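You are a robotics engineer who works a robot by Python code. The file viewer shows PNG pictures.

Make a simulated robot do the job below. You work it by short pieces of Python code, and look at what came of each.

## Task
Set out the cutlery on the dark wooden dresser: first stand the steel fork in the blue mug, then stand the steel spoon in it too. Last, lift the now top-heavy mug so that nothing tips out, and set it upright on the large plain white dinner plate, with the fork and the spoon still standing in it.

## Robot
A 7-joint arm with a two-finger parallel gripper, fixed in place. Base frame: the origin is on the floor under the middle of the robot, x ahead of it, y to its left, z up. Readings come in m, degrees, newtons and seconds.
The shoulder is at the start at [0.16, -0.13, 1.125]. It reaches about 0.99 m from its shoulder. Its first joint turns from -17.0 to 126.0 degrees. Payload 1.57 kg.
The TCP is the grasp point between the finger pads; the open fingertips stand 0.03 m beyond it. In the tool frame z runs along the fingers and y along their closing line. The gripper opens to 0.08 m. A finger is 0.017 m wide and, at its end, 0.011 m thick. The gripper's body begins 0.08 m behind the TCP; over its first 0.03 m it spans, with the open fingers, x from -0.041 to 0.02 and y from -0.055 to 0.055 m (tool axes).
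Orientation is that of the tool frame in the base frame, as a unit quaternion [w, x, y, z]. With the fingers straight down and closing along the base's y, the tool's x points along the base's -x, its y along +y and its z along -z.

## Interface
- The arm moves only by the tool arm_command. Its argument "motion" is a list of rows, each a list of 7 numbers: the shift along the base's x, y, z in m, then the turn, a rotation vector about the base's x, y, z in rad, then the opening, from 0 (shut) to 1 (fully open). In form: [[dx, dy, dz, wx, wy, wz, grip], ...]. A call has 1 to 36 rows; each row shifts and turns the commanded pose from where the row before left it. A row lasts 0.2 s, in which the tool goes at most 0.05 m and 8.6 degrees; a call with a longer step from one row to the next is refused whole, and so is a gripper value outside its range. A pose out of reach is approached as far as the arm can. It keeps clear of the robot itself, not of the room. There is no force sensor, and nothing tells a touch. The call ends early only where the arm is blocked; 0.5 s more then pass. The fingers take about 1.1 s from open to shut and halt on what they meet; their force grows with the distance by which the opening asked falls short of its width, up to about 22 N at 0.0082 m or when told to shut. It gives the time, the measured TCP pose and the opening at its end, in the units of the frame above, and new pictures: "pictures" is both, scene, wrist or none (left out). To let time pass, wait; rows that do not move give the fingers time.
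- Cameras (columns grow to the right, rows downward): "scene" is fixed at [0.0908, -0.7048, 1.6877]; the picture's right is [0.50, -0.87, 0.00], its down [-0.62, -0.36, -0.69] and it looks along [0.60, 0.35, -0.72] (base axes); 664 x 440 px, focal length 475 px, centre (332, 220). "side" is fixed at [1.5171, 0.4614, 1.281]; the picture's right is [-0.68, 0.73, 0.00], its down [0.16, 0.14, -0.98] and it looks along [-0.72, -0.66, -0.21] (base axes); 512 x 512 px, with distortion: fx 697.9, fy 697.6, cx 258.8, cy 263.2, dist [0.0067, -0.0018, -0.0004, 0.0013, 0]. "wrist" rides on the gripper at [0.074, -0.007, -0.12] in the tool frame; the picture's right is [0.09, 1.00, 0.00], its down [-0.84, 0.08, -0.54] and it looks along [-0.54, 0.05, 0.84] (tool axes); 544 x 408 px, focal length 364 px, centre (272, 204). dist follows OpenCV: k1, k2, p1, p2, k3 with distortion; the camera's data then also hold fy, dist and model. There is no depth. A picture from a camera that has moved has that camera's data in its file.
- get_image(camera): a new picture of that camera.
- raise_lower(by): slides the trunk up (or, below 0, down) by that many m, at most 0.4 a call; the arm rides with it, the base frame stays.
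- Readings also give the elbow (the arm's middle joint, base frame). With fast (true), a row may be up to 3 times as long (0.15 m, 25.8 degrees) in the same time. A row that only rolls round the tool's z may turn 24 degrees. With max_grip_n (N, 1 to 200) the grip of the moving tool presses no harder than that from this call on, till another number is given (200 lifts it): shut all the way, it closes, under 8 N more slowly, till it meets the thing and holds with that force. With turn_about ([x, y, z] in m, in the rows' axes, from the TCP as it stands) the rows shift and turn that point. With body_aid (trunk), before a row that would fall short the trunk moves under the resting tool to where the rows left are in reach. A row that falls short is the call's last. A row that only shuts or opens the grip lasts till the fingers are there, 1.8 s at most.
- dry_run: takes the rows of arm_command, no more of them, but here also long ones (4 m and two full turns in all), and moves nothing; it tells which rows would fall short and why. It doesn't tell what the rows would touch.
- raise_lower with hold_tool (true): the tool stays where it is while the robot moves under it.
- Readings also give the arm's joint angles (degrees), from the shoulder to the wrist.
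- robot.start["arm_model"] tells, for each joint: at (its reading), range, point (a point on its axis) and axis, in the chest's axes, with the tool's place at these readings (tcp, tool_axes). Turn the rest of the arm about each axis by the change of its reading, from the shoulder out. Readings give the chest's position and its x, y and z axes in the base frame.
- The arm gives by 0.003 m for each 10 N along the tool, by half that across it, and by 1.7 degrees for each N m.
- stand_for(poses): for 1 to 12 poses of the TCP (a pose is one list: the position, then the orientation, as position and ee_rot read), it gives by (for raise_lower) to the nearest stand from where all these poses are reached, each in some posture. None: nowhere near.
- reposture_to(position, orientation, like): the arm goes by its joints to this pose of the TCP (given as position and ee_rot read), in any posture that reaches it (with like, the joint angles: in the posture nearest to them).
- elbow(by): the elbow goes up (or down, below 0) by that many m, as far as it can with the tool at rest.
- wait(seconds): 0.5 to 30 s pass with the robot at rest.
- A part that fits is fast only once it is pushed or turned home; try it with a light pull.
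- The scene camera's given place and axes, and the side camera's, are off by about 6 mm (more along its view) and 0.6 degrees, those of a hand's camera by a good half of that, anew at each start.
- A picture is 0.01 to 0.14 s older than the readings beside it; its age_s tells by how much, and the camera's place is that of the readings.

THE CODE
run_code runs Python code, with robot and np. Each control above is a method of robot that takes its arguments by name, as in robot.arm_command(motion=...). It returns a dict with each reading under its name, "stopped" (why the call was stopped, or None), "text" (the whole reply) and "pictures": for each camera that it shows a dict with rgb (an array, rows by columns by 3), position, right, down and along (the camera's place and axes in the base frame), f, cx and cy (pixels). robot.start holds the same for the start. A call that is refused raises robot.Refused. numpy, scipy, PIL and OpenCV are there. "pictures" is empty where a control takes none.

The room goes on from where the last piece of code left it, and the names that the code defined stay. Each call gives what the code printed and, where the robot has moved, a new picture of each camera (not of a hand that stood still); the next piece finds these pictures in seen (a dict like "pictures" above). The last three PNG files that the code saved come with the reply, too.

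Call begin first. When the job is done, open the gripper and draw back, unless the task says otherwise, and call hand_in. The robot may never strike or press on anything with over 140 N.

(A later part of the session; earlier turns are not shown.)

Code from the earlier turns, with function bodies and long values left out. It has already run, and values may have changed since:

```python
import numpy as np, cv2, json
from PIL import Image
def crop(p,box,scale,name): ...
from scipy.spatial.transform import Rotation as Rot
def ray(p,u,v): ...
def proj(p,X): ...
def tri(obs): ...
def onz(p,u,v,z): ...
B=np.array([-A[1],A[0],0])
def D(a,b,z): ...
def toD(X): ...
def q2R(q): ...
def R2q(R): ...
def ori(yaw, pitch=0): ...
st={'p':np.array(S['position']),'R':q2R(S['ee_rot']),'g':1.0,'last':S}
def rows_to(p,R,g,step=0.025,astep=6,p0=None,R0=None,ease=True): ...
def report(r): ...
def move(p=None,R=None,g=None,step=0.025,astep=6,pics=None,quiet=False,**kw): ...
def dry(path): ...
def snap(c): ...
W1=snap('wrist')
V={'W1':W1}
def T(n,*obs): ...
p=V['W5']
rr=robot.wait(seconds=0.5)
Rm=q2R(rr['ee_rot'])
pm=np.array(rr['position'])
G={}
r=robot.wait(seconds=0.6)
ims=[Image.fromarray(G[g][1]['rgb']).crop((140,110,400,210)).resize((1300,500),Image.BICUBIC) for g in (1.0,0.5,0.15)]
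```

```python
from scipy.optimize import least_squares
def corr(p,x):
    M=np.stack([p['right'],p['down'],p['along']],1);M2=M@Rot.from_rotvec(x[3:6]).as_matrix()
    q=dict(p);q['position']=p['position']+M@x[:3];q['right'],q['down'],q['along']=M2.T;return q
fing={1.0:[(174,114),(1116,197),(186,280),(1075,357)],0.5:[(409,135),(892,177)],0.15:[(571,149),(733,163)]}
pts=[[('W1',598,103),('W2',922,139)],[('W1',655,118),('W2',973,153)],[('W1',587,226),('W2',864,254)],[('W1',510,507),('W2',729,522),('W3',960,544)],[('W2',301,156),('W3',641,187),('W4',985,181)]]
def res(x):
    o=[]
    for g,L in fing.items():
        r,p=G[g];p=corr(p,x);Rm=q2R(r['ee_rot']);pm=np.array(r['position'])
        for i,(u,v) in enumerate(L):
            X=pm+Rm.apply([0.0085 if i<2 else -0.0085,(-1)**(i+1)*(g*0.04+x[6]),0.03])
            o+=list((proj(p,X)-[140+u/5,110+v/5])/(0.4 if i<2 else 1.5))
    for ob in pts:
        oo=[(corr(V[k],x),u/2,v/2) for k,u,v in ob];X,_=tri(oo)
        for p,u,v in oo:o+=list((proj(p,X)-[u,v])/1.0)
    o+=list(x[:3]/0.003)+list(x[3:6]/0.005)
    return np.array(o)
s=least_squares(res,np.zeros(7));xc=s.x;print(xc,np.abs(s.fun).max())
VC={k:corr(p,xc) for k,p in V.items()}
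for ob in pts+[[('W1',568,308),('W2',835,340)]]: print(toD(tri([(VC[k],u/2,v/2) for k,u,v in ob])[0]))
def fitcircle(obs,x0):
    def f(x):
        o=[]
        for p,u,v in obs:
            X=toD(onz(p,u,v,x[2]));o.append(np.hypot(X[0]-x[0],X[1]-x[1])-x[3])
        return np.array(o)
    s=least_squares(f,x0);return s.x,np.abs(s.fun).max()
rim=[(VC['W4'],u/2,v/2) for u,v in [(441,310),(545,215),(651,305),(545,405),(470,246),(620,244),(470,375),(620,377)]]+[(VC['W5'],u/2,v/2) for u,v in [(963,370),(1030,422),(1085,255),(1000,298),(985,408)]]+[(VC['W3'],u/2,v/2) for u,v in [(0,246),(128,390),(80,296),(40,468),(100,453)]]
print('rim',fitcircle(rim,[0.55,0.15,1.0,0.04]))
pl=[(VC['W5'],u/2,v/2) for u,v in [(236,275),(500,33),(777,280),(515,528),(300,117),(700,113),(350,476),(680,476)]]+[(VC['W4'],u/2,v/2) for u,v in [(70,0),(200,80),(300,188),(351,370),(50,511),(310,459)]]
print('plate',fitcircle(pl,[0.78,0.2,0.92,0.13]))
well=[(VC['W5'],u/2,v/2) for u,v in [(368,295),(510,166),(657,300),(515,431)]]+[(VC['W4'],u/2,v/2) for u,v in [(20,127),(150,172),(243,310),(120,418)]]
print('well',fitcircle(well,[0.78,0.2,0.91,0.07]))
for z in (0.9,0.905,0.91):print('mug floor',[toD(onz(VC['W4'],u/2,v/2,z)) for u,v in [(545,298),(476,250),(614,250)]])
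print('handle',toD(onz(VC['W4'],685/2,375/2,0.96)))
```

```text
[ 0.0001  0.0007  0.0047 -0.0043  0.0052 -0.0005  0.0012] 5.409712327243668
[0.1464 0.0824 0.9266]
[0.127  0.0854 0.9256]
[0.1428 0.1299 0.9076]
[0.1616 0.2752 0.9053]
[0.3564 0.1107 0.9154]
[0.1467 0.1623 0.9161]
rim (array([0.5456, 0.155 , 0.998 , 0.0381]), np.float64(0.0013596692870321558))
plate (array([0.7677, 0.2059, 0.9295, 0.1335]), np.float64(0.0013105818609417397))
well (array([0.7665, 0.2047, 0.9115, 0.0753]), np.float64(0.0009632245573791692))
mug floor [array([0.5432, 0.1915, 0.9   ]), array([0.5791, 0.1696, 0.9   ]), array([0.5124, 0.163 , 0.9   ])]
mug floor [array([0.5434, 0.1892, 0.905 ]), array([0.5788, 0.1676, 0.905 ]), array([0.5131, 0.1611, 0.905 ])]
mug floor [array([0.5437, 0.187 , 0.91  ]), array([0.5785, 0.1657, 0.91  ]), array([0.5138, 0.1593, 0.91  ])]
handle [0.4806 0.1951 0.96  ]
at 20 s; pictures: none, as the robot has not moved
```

```python
MUG=np.array([0.5456,0.155]);PL=np.array([0.767,0.205])
def tcp_for(tip,R): return np.array(tip)-R.apply([0,0,0.03])
Rf=ori(-52.8,6)
print(Rf.as_matrix())
gp=tcp_for(D(0.1548,0.223,0.935),Rf)
dry([(D(0.16,0.12,1.10),Rf),(gp,Rf),(gp-[0,0,0.035],Rf),(D(0.16,0.14,1.08),Rf),(D(0.3,0.13,1.17),ori(-45,60)),(D(0.545,0.15,1.17),ori(-45,83)),(D(0.545,0.15,1.04),ori(-45,83))])
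move(D(0.16,0.12,1.12),Rf,g=0.5,step=0.035)
move(tcp_for(D(0.15,0.19,0.97),Rf))
move(gp,step=0.015);robot.wait(seconds=0.5)
def look(n='w'):
    r=robot.get_image(camera='wrist');p=corr(r['pictures']['wrist'],xc);V[n]=r['pictures']['wrist'];VC[n]=p
    return p
def enh(p,box,scale,name,gamma=0.6):
    a=(255*(p['rgb']/255.)**gamma).astype(np.uint8);crop(a,box,scale,name)
p=look('F1');enh(p,(140,0,400,260),4,'a.png')
```

```text
[[-0.6013  0.7965  0.0632]
 [ 0.7922  0.6046 -0.0833]
 [-0.1045  0.     -0.9945]]
would fall short: row 2, 3, 4 (row 2: the arm is stretched; short by 0.045 m and 0.0 degrees; another posture of the arm reaches the last pose; with body_aid the robot looks for a place from which the rows are in reach)
t 24.4 pos [ 0.8765 -0.165   1.1203] D [0.1607 0.1196 1.1203] err [-0.0008 -0.0002  0.0003] aerr [0.17 0.29 0.13] w 0.0408 J [-0.1, 52.5, -4.2, 42.7, -1.1, 81.2, 50.6] elbowD [ 0.4014 -0.1646  1.3416] stopped None
t 26.8 pos [ 0.9301 -0.2044  0.9997] D [0.1502 0.1853 0.9997] err [-0.0016  0.0007 -0.0001] aerr [-0.24 -0.02  0.13] w 0.0408 J [3.8, 78.5, -6.8, 8.4, 2.0, 89.1, 47.9] elbowD [ 0.3832 -0.1048  1.1664] stopped None
t 27.4 pos [ 0.9312 -0.2079  0.9973] D [0.1519 0.1885 0.9973] err [-0.0202  0.0241  0.0325] aerr [-0.24 -0.02  0.13] w 0.0408 J [3.8, 78.1, -6.8, 9.8, 2.0, 88.1, 47.7] elbowD [ 0.3815 -0.1055  1.169 ] stopped None
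at 28 s; pictures: scene, wrist, side, a.png
```

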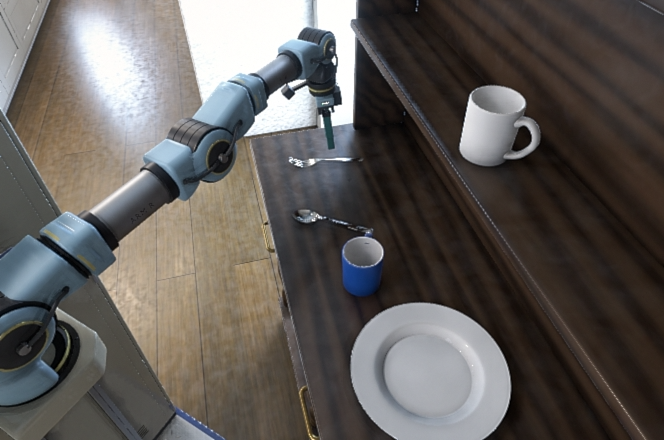

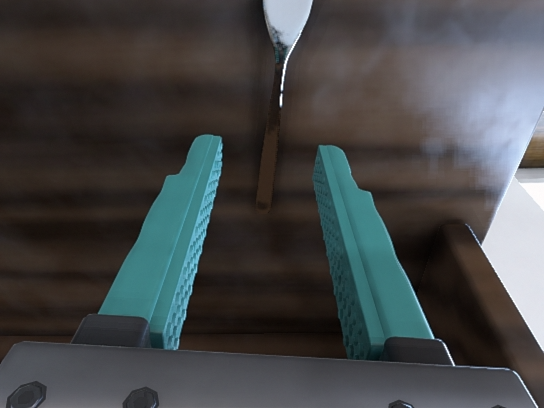

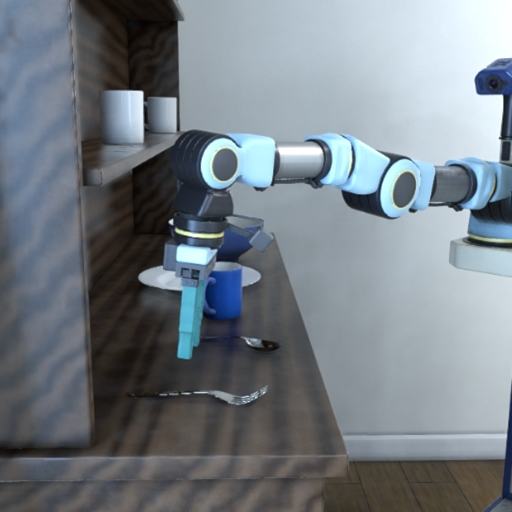

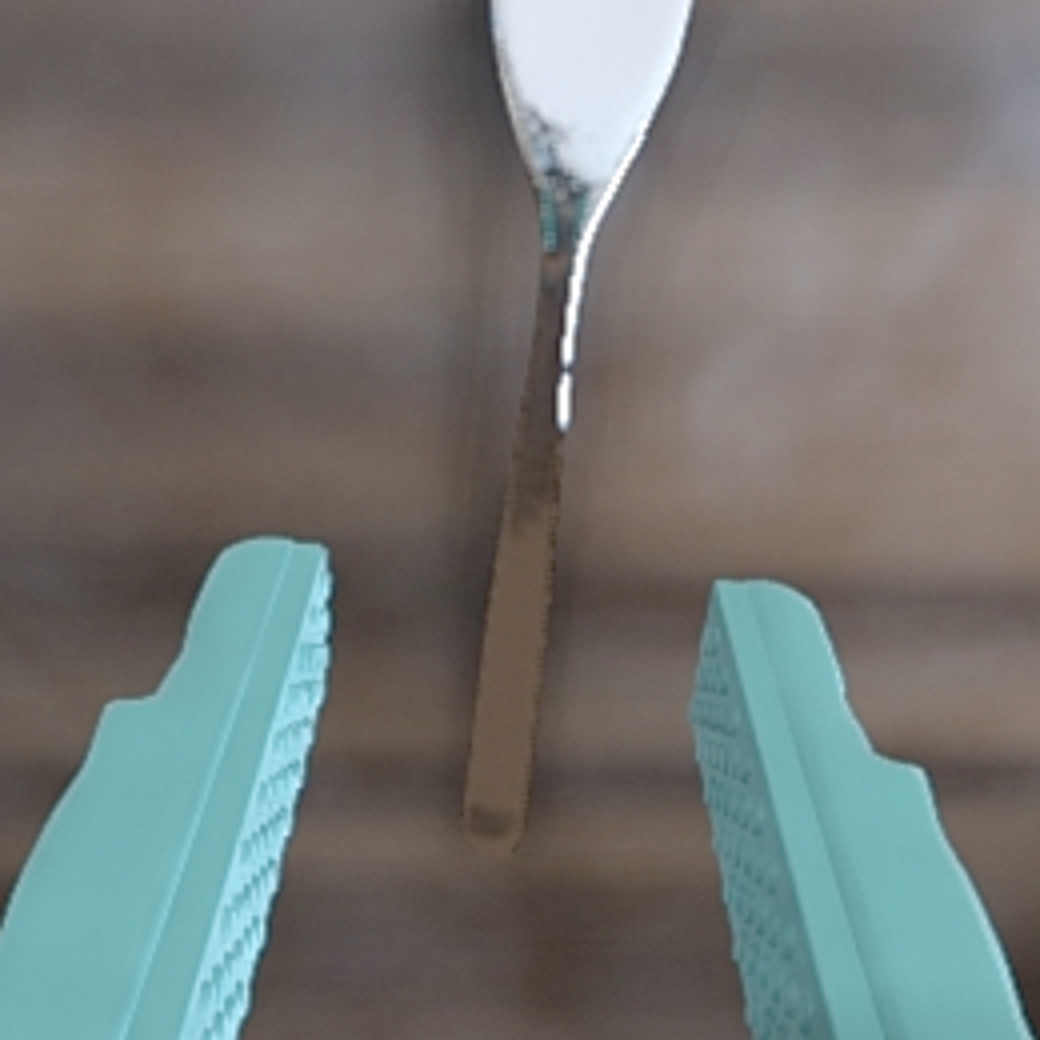

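```python
def sync():
    r=robot.wait(seconds=0.5);st.update(p=np.array(r['position']),R=q2R(r['ee_rot']),last=r);return r
r=sync();print(r['text'])
p=VC['F1']
for (u,v),z in [((492,852),0.905),((515,640),0.9085),((562,260),0.916)]: print(toD(onz(p,140+u/4,v/4,z)))
print(toD(tri([(VC['F1'],140+492/4,852/4),(VC['W1'],255,253.5),(VC['W2'],729/2,261),(VC['W3'],480,272)])[0]))
for pit in(12,14,16):
    Rf=ori(-52.8,pit)
    dry([(tcp_for(D(0.15,0.18,0.965),Rf),Rf),(tcp_for(D(0.1544,0.22,0.93),Rf),Rf),(tcp_for(D(0.1544,0.22,0.904),Rf),Rf)])
```

```text
time: 28.4
position: [0.9312, -0.2078, 0.9973]
ee_rot: [0.048, 0.443, 0.895, -0.025]
width: 0.0408
joint angles: [3.8, 78.1, -6.8, 9.8, 2.0, 88.2, 47.7]
elbow: [0.5613, -0.1597, 1.169]
trunk travel left (down, up): [-0.7, 0.09]
chest position: [0.1604, -0.0003, 1.1248]
chest axes: [[1.0, 0.0, -0.0008], [0.0, 1.0, -0.0001], [0.0008, 0.0001, 1.0]]
[0.1616 0.2764 0.905 ]
[0.1556 0.2292 0.9085]
[0.1471 0.1675 0.916 ]
[0.1615 0.2754 0.9053]
every row is in reach
every row is in reach
every row is in reach
at 28 s; pictures: scene, wrist, side
```

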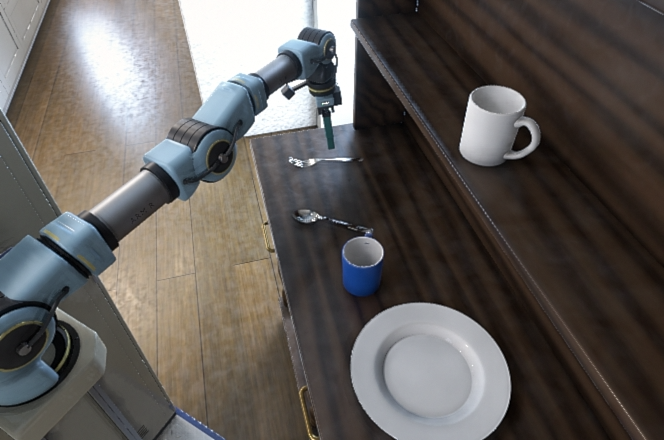

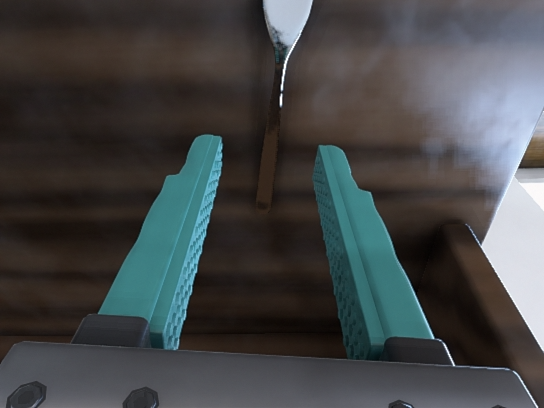

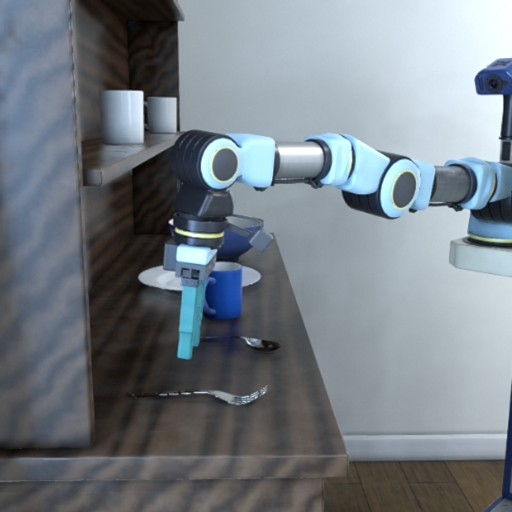

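```python
Rf=ori(-52.8,13)
move(tcp_for(D(0.15,0.18,0.975),Rf),Rf,step=0.015,astep=4)
r=robot.wait(seconds=0.5);report(r)
assert np.linalg.norm(np.array(r['position'])-st['p'])<0.005
move(tcp_for(D(0.1544,0.219,0.93),Rf),Rf,step=0.012,g=0.4)
r=robot.wait(seconds=0.5);report(r)
p=look('F2');enh(p,(140,0,400,260),4,'a.png')
q=snap('side');enh(q,(100,310,300,430),5,'b.png')
```

```text
t 29.7 pos [ 0.9217 -0.1941  1.0044] D [0.149  0.172  1.0044] err [-0.0008  0.001   0.0002] aerr [0.36 0.14 0.15] w 0.0408 J [-0.4, 62.7, -7.3, 42.0, -3.5, 67.2, 51.4] elbowD [ 0.3817 -0.1449  1.2767] stopped None
t 30.2 pos [ 0.9218 -0.1942  1.0043] D [0.149  0.1722 1.0043] err [-0.0007  0.0009  0.0001] aerr [ 0.36  0.13 -0.01] w 0.0408 J [-0.4, 62.7, -7.3, 41.9, -3.4, 67.3, 51.4] elbowD [ 0.3807 -0.1432  1.275 ] stopped None
t 32.3 pos [ 0.9461 -0.2254  0.9576] D [0.1536 0.2115 0.9576] err [-0.0006  0.0006 -0.0016] aerr [ 0.52  0.18 -0.  ] w 0.0327 J [2.9, 74.0, -6.8, 25.5, -2.9, 72.1, 49.2] elbowD [ 0.3823 -0.1116  1.1986] stopped None
t 32.8 pos [ 0.946  -0.2255  0.9577] D [0.1537 0.2115 0.9577] err [-0.0007  0.0005 -0.0015] aerr [ 0.52  0.18 -0.  ] w 0.0327 J [2.9, 74.0, -6.8, 25.5, -3.0, 72.0, 49.2] elbowD [ 0.3823 -0.1116  1.1986] stopped None
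at 33 s; pictures: scene, wrist, side, a.png, b.png
```

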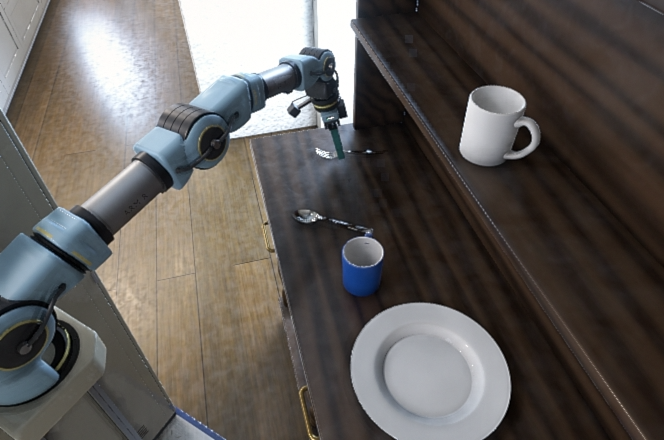

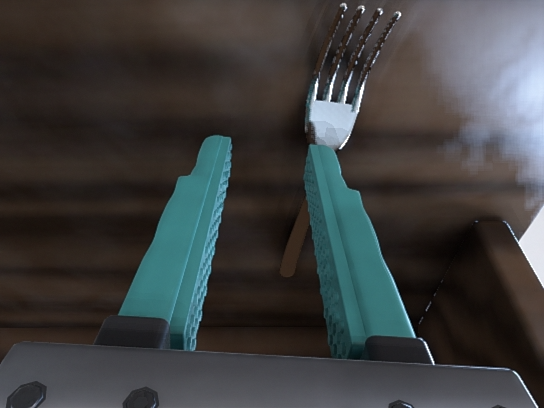

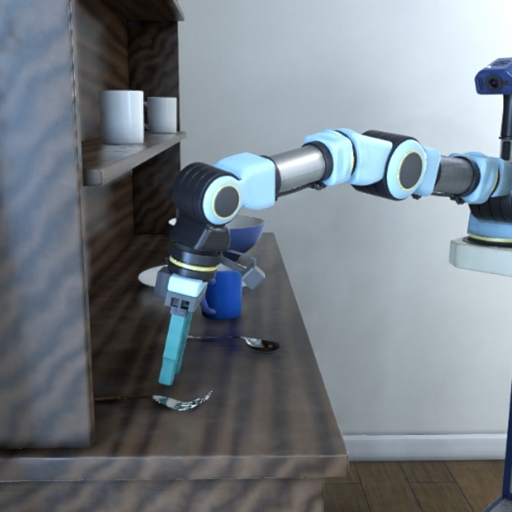

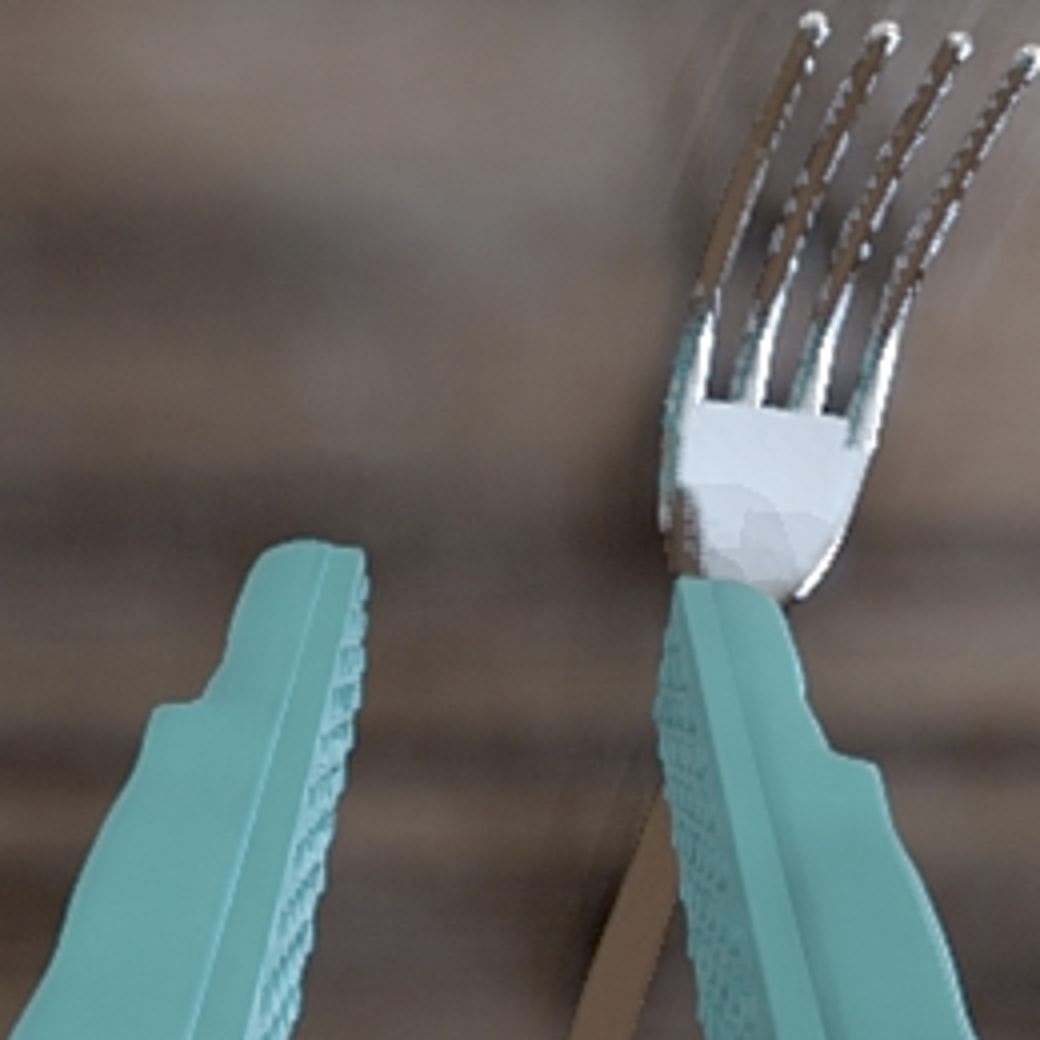

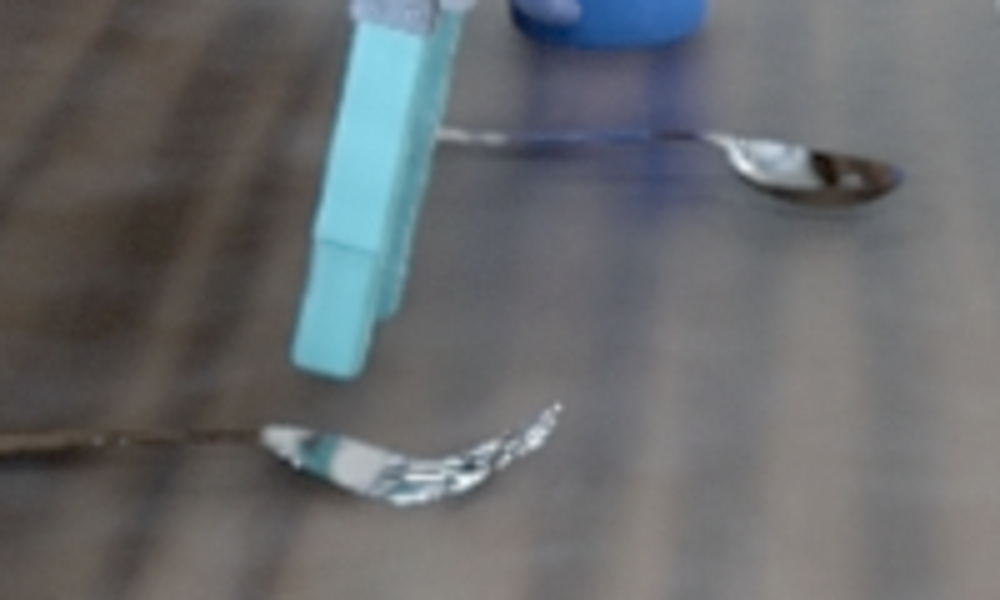

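```python
move(tcp_for(D(0.14,0.195,0.965),Rf),Rf,step=0.012,g=0.6)
r=robot.wait(seconds=1.0);report(r)
p=look('F3');enh(p,(140,0,400,260),4,'a.png')
q=snap('side');enh(q,(80,240,300,430),4,'b.png')
q2=snap('scene');enh(q2,(270,110,430,310),5,'c.png')
```

```text
t 34.4 pos [ 0.9394 -0.1981  0.9953] D [0.1392 0.1873 0.9953] err [-0.0007  0.0007  0.0011] aerr [ 0.36  0.13 -0.01] w 0.0486 J [0.4, 68.9, -7.1, 30.5, -3.2, 72.5, 51.0] elbowD [ 0.3767 -0.1285  1.2345] stopped None
t 35.4 pos [ 0.9388 -0.198   0.9937] D [0.1395 0.1868 0.9937] err [-0.0013  0.0008 -0.0005] aerr [ 0.52  0.18 -0.  ] w 0.0486 J [0.5, 69.0, -7.1, 30.4, -3.2, 72.6, 51.0] elbowD [ 0.3767 -0.1285  1.2345] stopped None
at 35 s; pictures: scene, wrist, side, a.png, b.png, c.png
```

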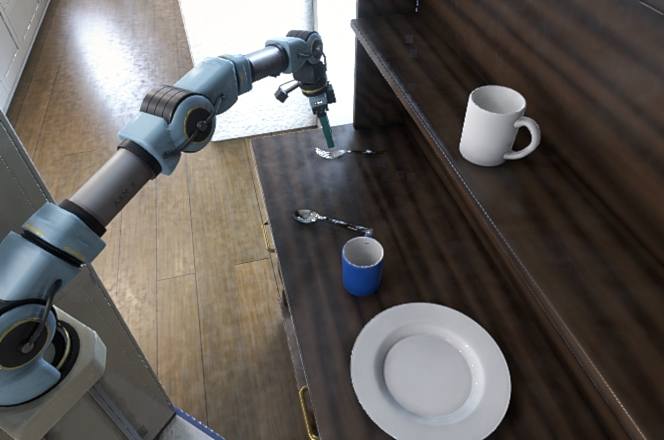

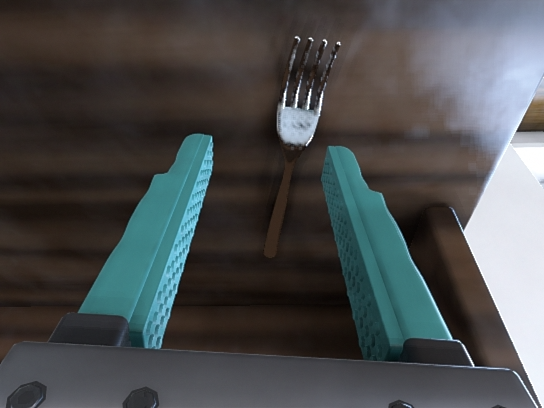

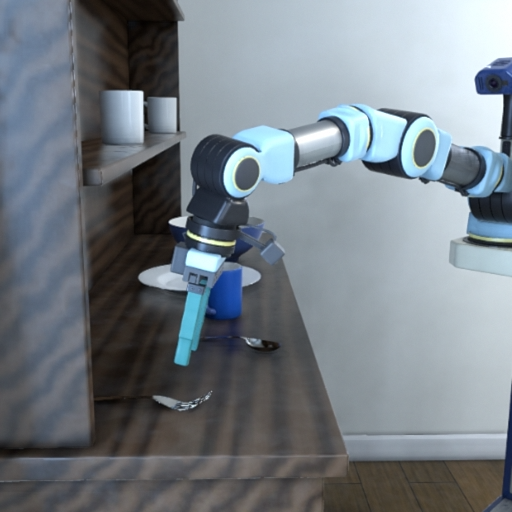

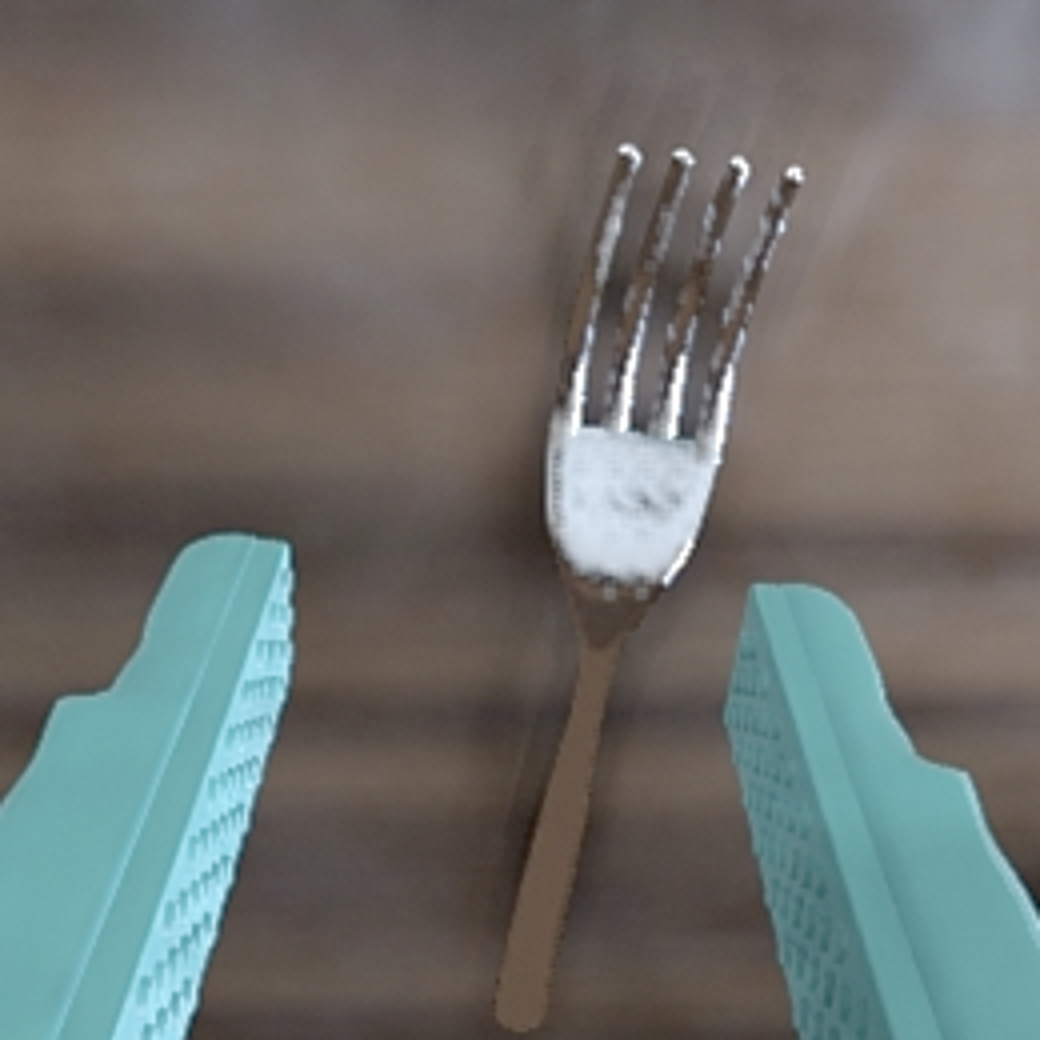

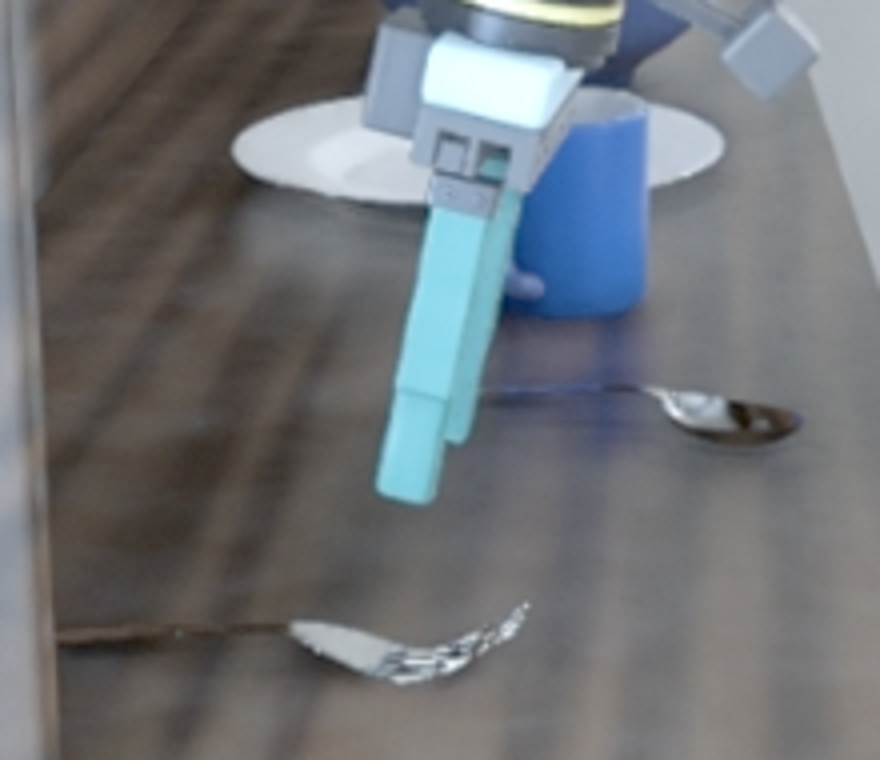

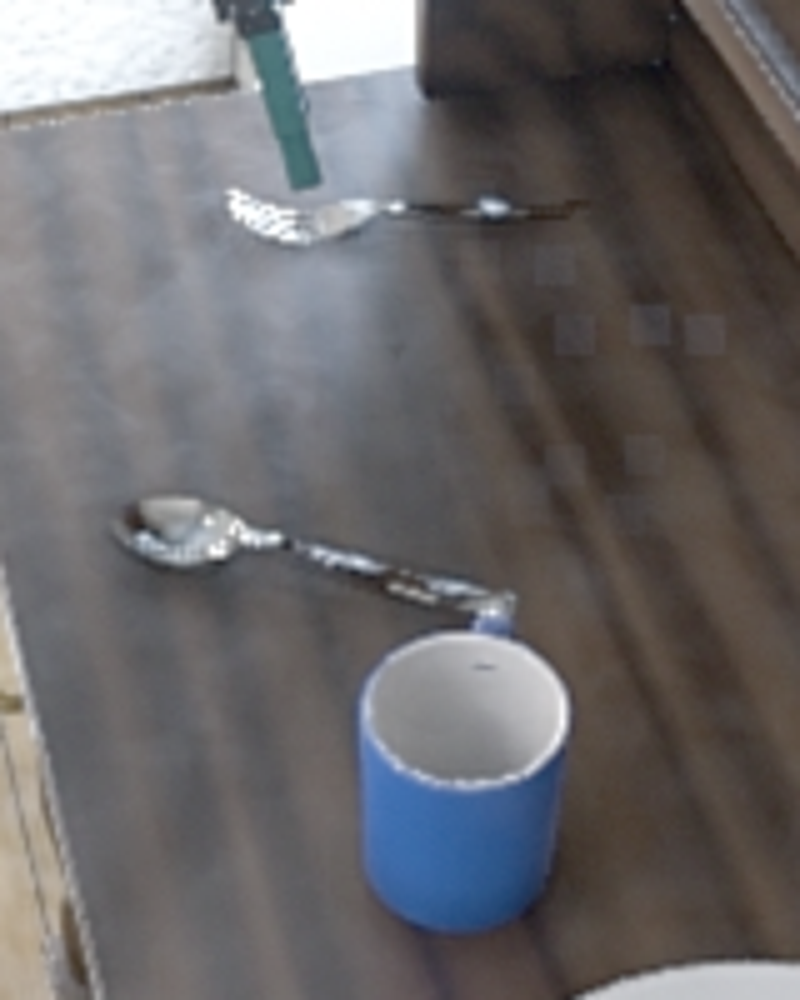

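```python
def T2(n,*obs):
    X,e=tri([(VC[k],u,v) for k,u,v in obs]);print(n,toD(X),np.round(e,4));return X
T2('tine1',('F2',140+813/4,22/4),('F3',140+628/4,153/4))
T2('tine4',('F2',140+1031/4,56/4),('F3',140+794/4,174/4))
T2('root',('F2',140+780/4,410/4),('F3',140+645/4,434/4))
T2('end',('F2',287,277),('F3',140+519/4,1032/4))
p=VC['F3']
for (u,v),z in [((710,163),0.926),((645,434),0.9075),((600,660),0.916),((580,740),0.914),((548,880),0.91),((519,1032),0.905)]: print(toD(onz(p,140+u/4,v/4,z)))
for b,pit in((0.25,18),(0.25,21),(0.25,24),(0.29,28),(0.29,32)):
    R=ori(-53,pit);a=0.139+(b-0.25)*0.13
    tip=D(a,b,0.906);wc=tip-R.apply([0,0,0.255]);print(b,pit,np.linalg.norm(wc-[0.16,-0.1303,1.125]))
wc=st['last'];print(np.linalg.norm(tcp_for(D(0.1544,0.219,0.93),Rf)-Rf.apply([0,0,0.225])-[0.16,-0.1303,1.125]))
```

```text
tine1 [0.127  0.1584 0.92  ] [0.0007 0.0007]
tine4 [0.107  0.1626 0.9172] [0.0006 0.0006]
root [0.1223 0.2118 0.8924] [0.0006 0.0006]
end [0.1473 0.3645 0.8952] [0.0003 0.0003]
[0.1176 0.1581 0.926 ]
[0.1231 0.2034 0.9075]
[0.1296 0.2381 0.916 ]
[0.1329 0.2569 0.914 ]
[0.1392 0.2963 0.91  ]
[0.1468 0.3513 0.905 ]
0.25 18 0.778043932541245
0.25 21 0.7697872678514447
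0.25 24 0.7618211943272136
0.29 28 0.7774357911198277
0.29 32 0.7674741020306585
0.7600360068683738
at 35 s; pictures: none, as the robot has not moved
```

```python
Rf=ori(-54,25)
def fa(b): return 0.1296+(b-0.2381)*0.152
path=[(tcp_for(D(fa(0.2),0.2,0.965),Rf),Rf),(tcp_for(D(fa(0.245),0.245,0.935),Rf),Rf),(tcp_for(D(fa(0.252),0.252,0.908),Rf),Rf)]
dry(path)
move(*path[0],step=0.012,astep=4,g=0.4)
move(*path[1],step=0.012)
r=robot.wait(seconds=0.5);report(r)
p=look('F4');enh(p,(140,0,400,260),4,'a.png')
q=snap('side');enh(q,(60,310,260,430),5,'b.png')
```

```text
every row is in reach
t 37.2 pos [ 0.9519 -0.1857  0.9919] D [0.1216 0.1873 0.9919] err [ 0.0001  0.0004 -0.0003] aerr [ 0.14  0.16 -0.09] w 0.0324 J [-6.2, 65.5, -13.8, 41.3, -9.1, 59.9, 59.5] elbowD [ 0.3509 -0.1641  1.2568] stopped None
t 39.3 pos [ 0.9779 -0.2218  0.9618] D [0.1284 0.2312 0.9618] err [-0.0006  0.0011 -0.0004] aerr [0.28 0.25 0.08] w 0.0324 J [-0.5, 79.2, -12.5, 16.7, -7.9, 69.6, 55.5] elbowD [ 0.3641 -0.1246  1.1634] stopped None
t 39.8 pos [ 0.9778 -0.2222  0.9617] D [0.1288 0.2314 0.9617] err [-0.0007  0.0007 -0.0005] aerr [0.28 0.25 0.08] w 0.0324 J [-0.5, 79.1, -12.6, 16.8, -8.0, 69.5, 55.6] elbowD [ 0.3654 -0.1234  1.1652] stopped None
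at 40 s; pictures: scene, wrist, side, a.png, b.png
```

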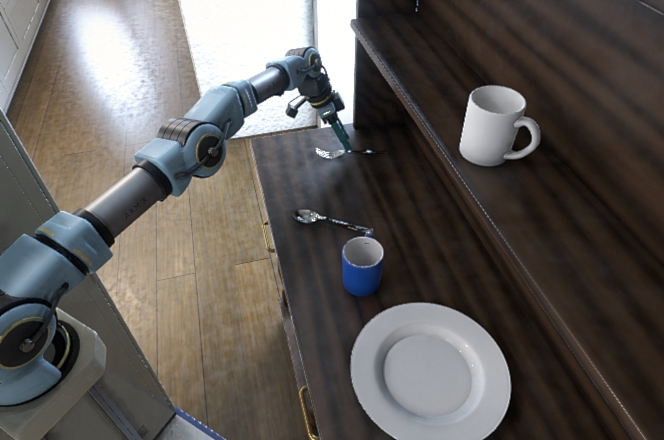

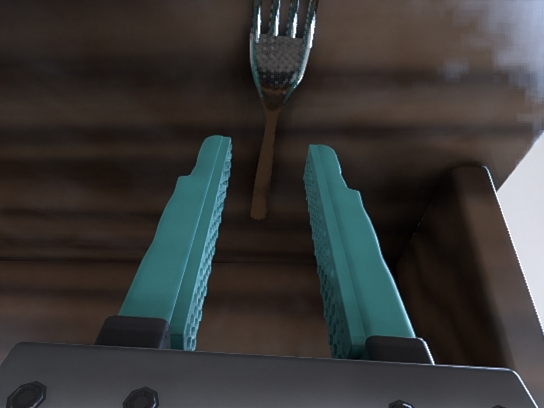

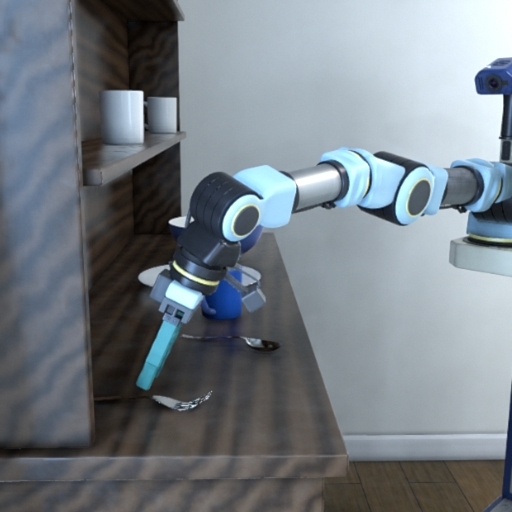

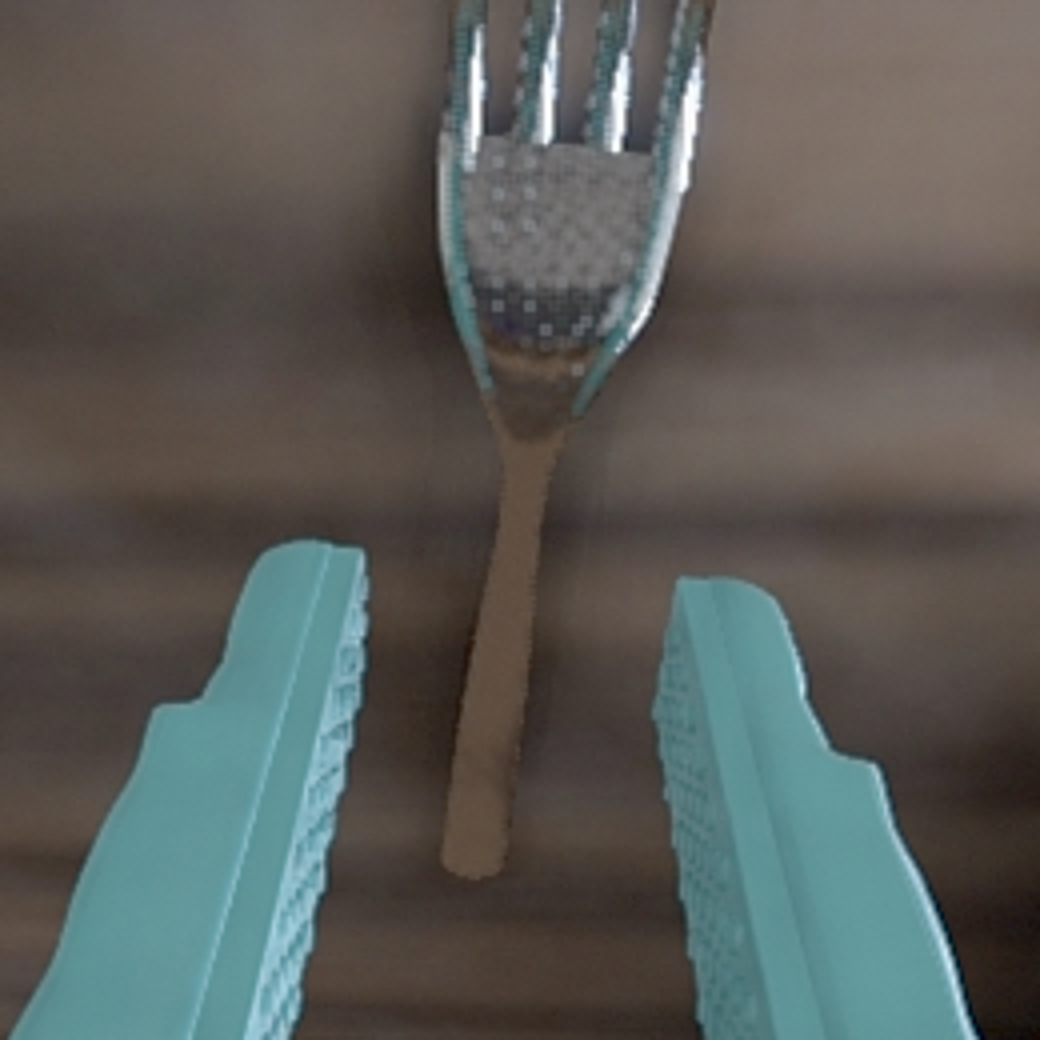

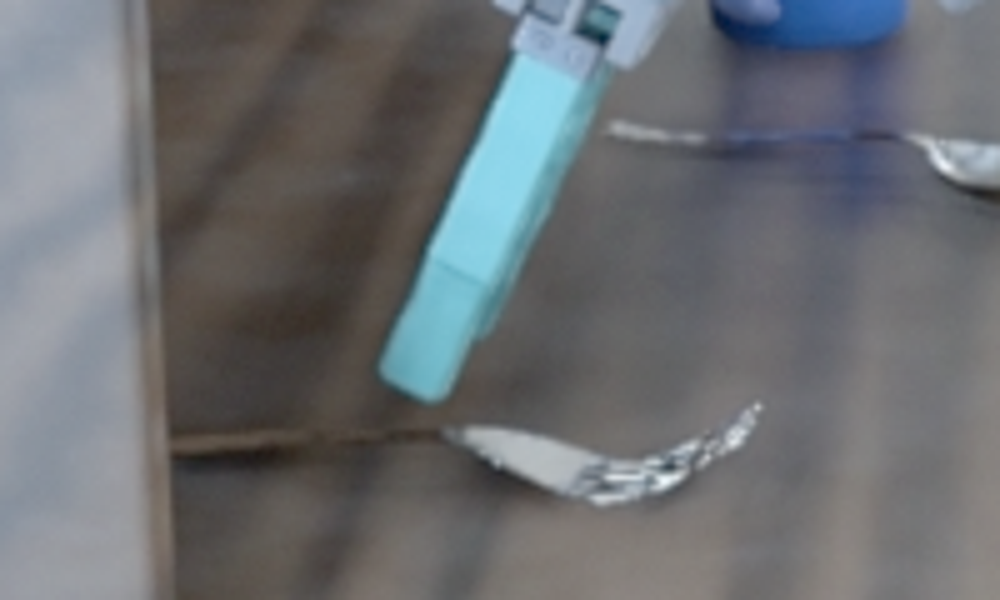

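```python
move(tcp_for(D(fa(0.252),0.252,0.917),Rf),step=0.008)
move(tcp_for(D(fa(0.252),0.252,0.909),Rf),step=0.003)
r=robot.wait(seconds=0.5);report(r)
p=look('F5');enh(p,(140,0,400,260),4,'a.png')
q=snap('side');enh(q,(60,310,260,430),5,'b.png')
```

```text
t 41.4 pos [ 0.9788 -0.228   0.9439] D [0.1321 0.2363 0.9439] err [-0.0039  0.0007 -0.0003] aerr [0.28 0.25 0.08] w 0.0324 J [0.3, 82.6, -12.9, 12.9, -7.5, 69.8, 55.4] elbowD [ 0.3688 -0.1178  1.145 ] stopped None
t 43.0 pos [ 0.9807 -0.2284  0.9352] D [0.131  0.2379 0.9352] err [-0.002   0.0003 -0.001 ] aerr [ 0.24  0.11 -0.06] w 0.0324 J [0.1, 83.2, -13.6, 14.4, -6.9, 67.8, 55.9] elbowD [ 0.3678 -0.1167  1.1493] stopped None
t 43.5 pos [ 0.9807 -0.2284  0.9354] D [0.131  0.2379 0.9354] err [-0.002   0.0003 -0.0008] aerr [ 0.24  0.11 -0.06] w 0.0324 J [0.1, 83.2, -13.6, 14.4, -6.9, 67.8, 55.8] elbowD [ 0.3678 -0.1167  1.1493] stopped None
at 43 s; pictures: scene, wrist, side, a.png, b.png
```

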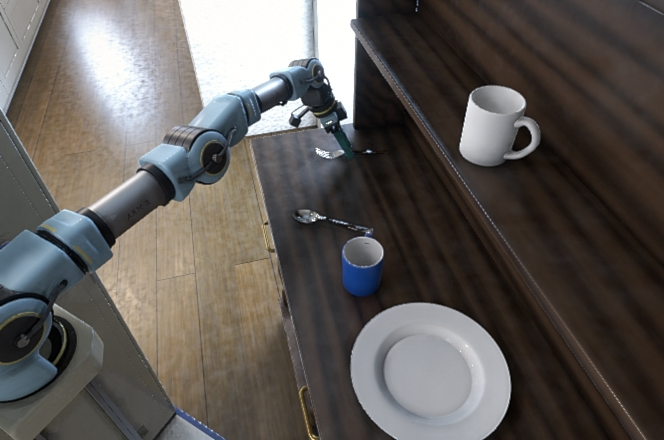

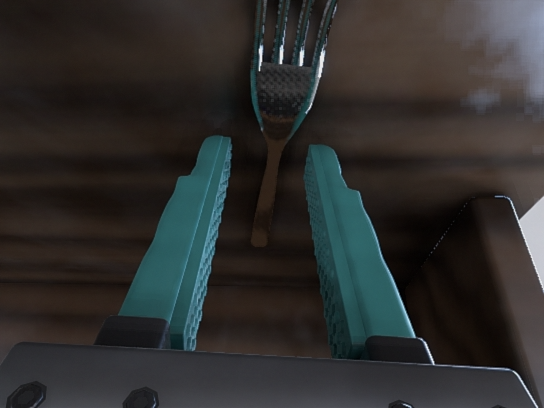

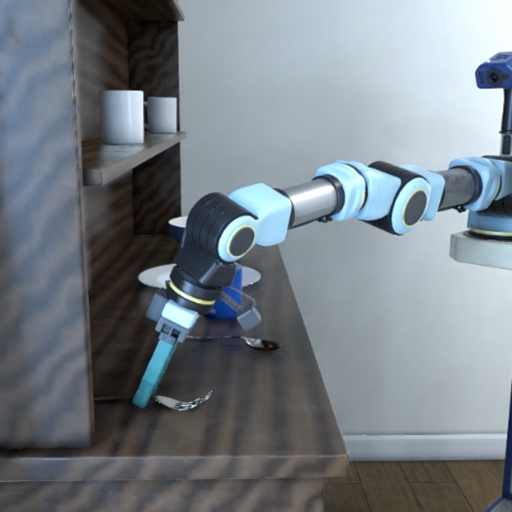

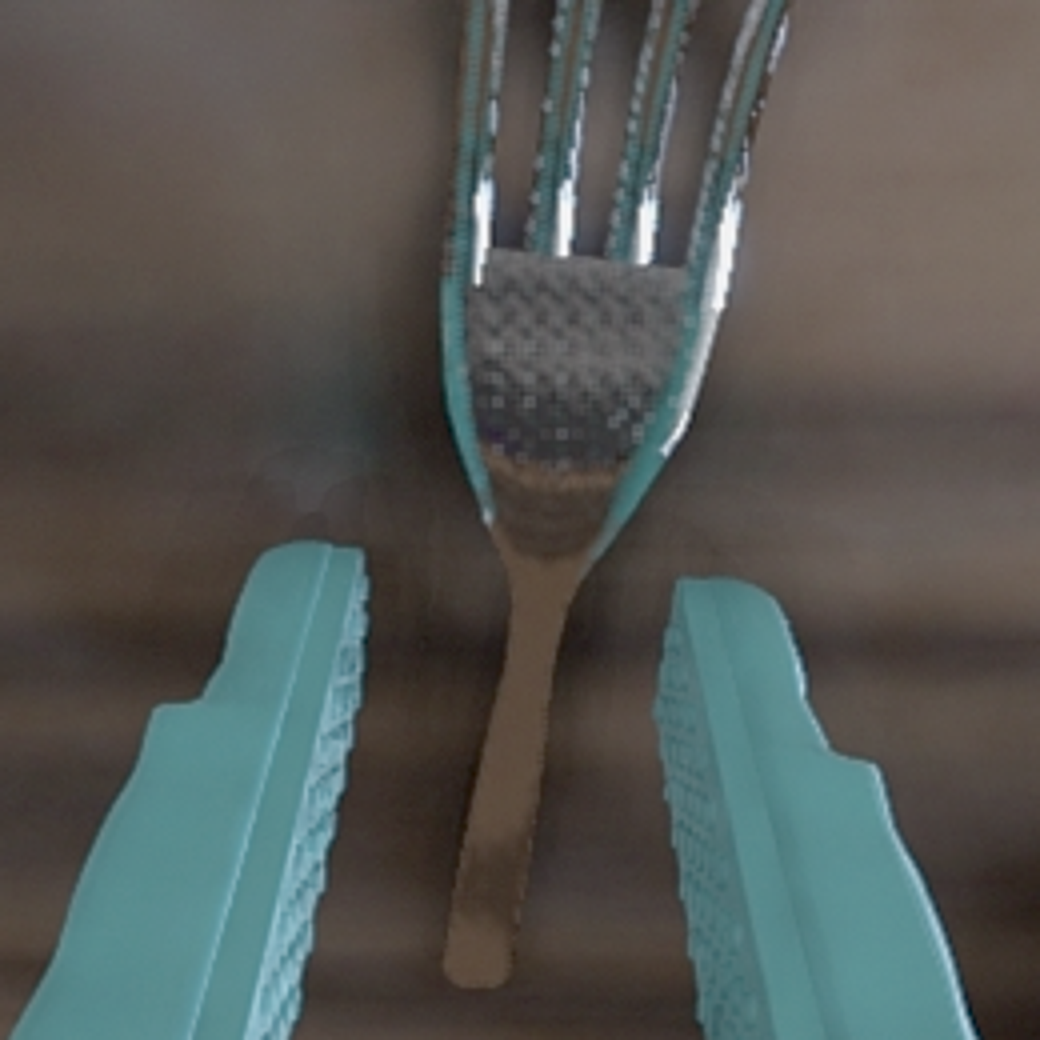

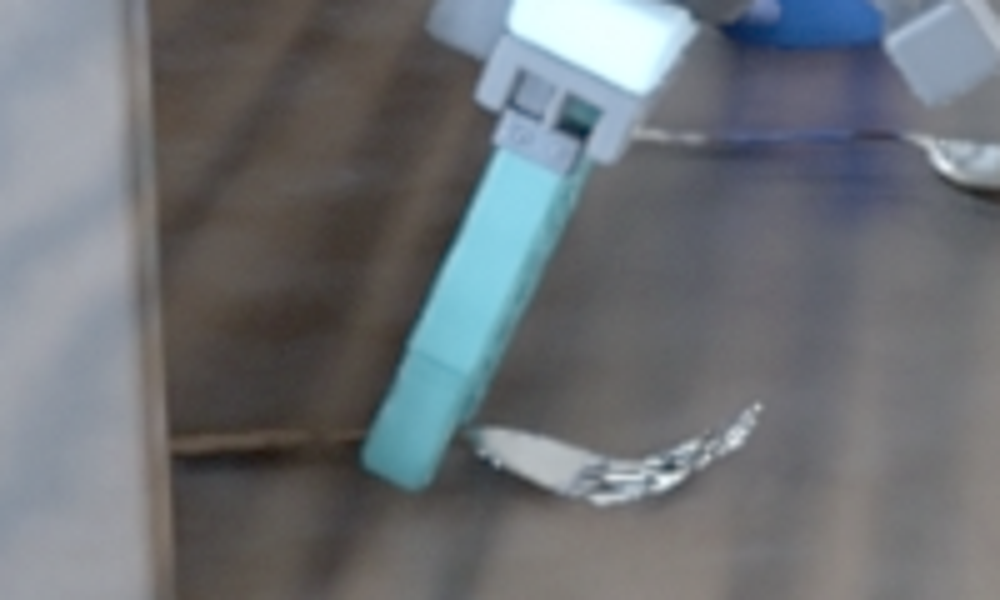

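```python
T2('root',('F4',140+570/4,145/4),('F5',140+590/4,259/4),('F3',140+645/4,434/4),('F2',140+780/4,410/4))
T2('end',('F4',140+473/4,881/4),('F5',140+477/4,989/4),('F2',287,277),('F3',140+519/4,1032/4))
r=move(g=0.2);r=move(g=0.0,max_grip_n=15);r=robot.wait(seconds=0.6);report(r)
p0=look('F6')
grip_tip=np.array(r['position'])+q2R(r['ee_rot']).apply([0,0,0.03]);print(toD(grip_tip))
move(st['p']+[0,0,0.015]-0.01*B,step=0.006)
r=robot.wait(seconds=0.5);report(r)
p=look('F7');enh(p,(140,0,400,260),4,'a.png')
q=snap('side');enh(q,(60,310,260,430),5,'b.png')
```

```text
root [0.1241 0.2022 0.909 ] [0.0005 0.0009 0.0009 0.0012]
end [0.147  0.3471 0.9074] [0.0009 0.0007 0.001  0.0007]
t 44.4 pos [ 0.9805 -0.2281  0.9351] D [0.131  0.2375 0.9351] err [-0.0022  0.0006 -0.0011] aerr [0.13 0.2  0.06] w 0.0164 J [-0.1, 83.1, -13.7, 15.5, -6.9, 66.8, 56.1] elbowD [ 0.3633 -0.1154  1.1536] stopped None
t 45.4 pos [ 0.9794 -0.2288  0.9369] D [0.1323 0.2373 0.9369] err [-0.0033 -0.0001  0.0007] aerr [0.07 0.08 0.02] w 0.006 J [-0.3, 83.0, -14.2, 16.3, -6.5, 66.1, 56.2] elbowD [ 0.3654 -0.1211  1.1584] stopped None
t 46.0 pos [ 0.9794 -0.2288  0.9369] D [0.1323 0.2373 0.9369] err [-0.0033 -0.0001  0.0007] aerr [0.07 0.08 0.02] w 0.0061 J [-0.3, 83.0, -14.2, 16.3, -6.5, 66.0, 56.2] elbowD [ 0.3647 -0.1188  1.1578] stopped None
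[0.1341 0.2497 0.9097]
t 47.7 pos [ 0.975  -0.2207  0.9517] D [0.1297 0.2284 0.9517] err [-0.0007  0.0008  0.0005] aerr [0.07 0.08 0.02] w 0.0061 J [-1.9, 77.6, -14.3, 25.7, -6.9, 62.3, 56.9] elbowD [ 0.3581 -0.1262  1.1974] stopped None
t 48.2 pos [ 0.975  -0.2208  0.9516] D [0.1298 0.2285 0.9516] err [-0.0007  0.0007  0.0004] aerr [0.07 0.08 0.02] w 0.0061 J [-1.9, 77.6, -14.3, 25.7, -6.9, 62.4, 56.9] elbowD [ 0.3554 -0.1296  1.1968] stopped None
at 48 s; pictures: scene, wrist, side, a.png, b.png
```

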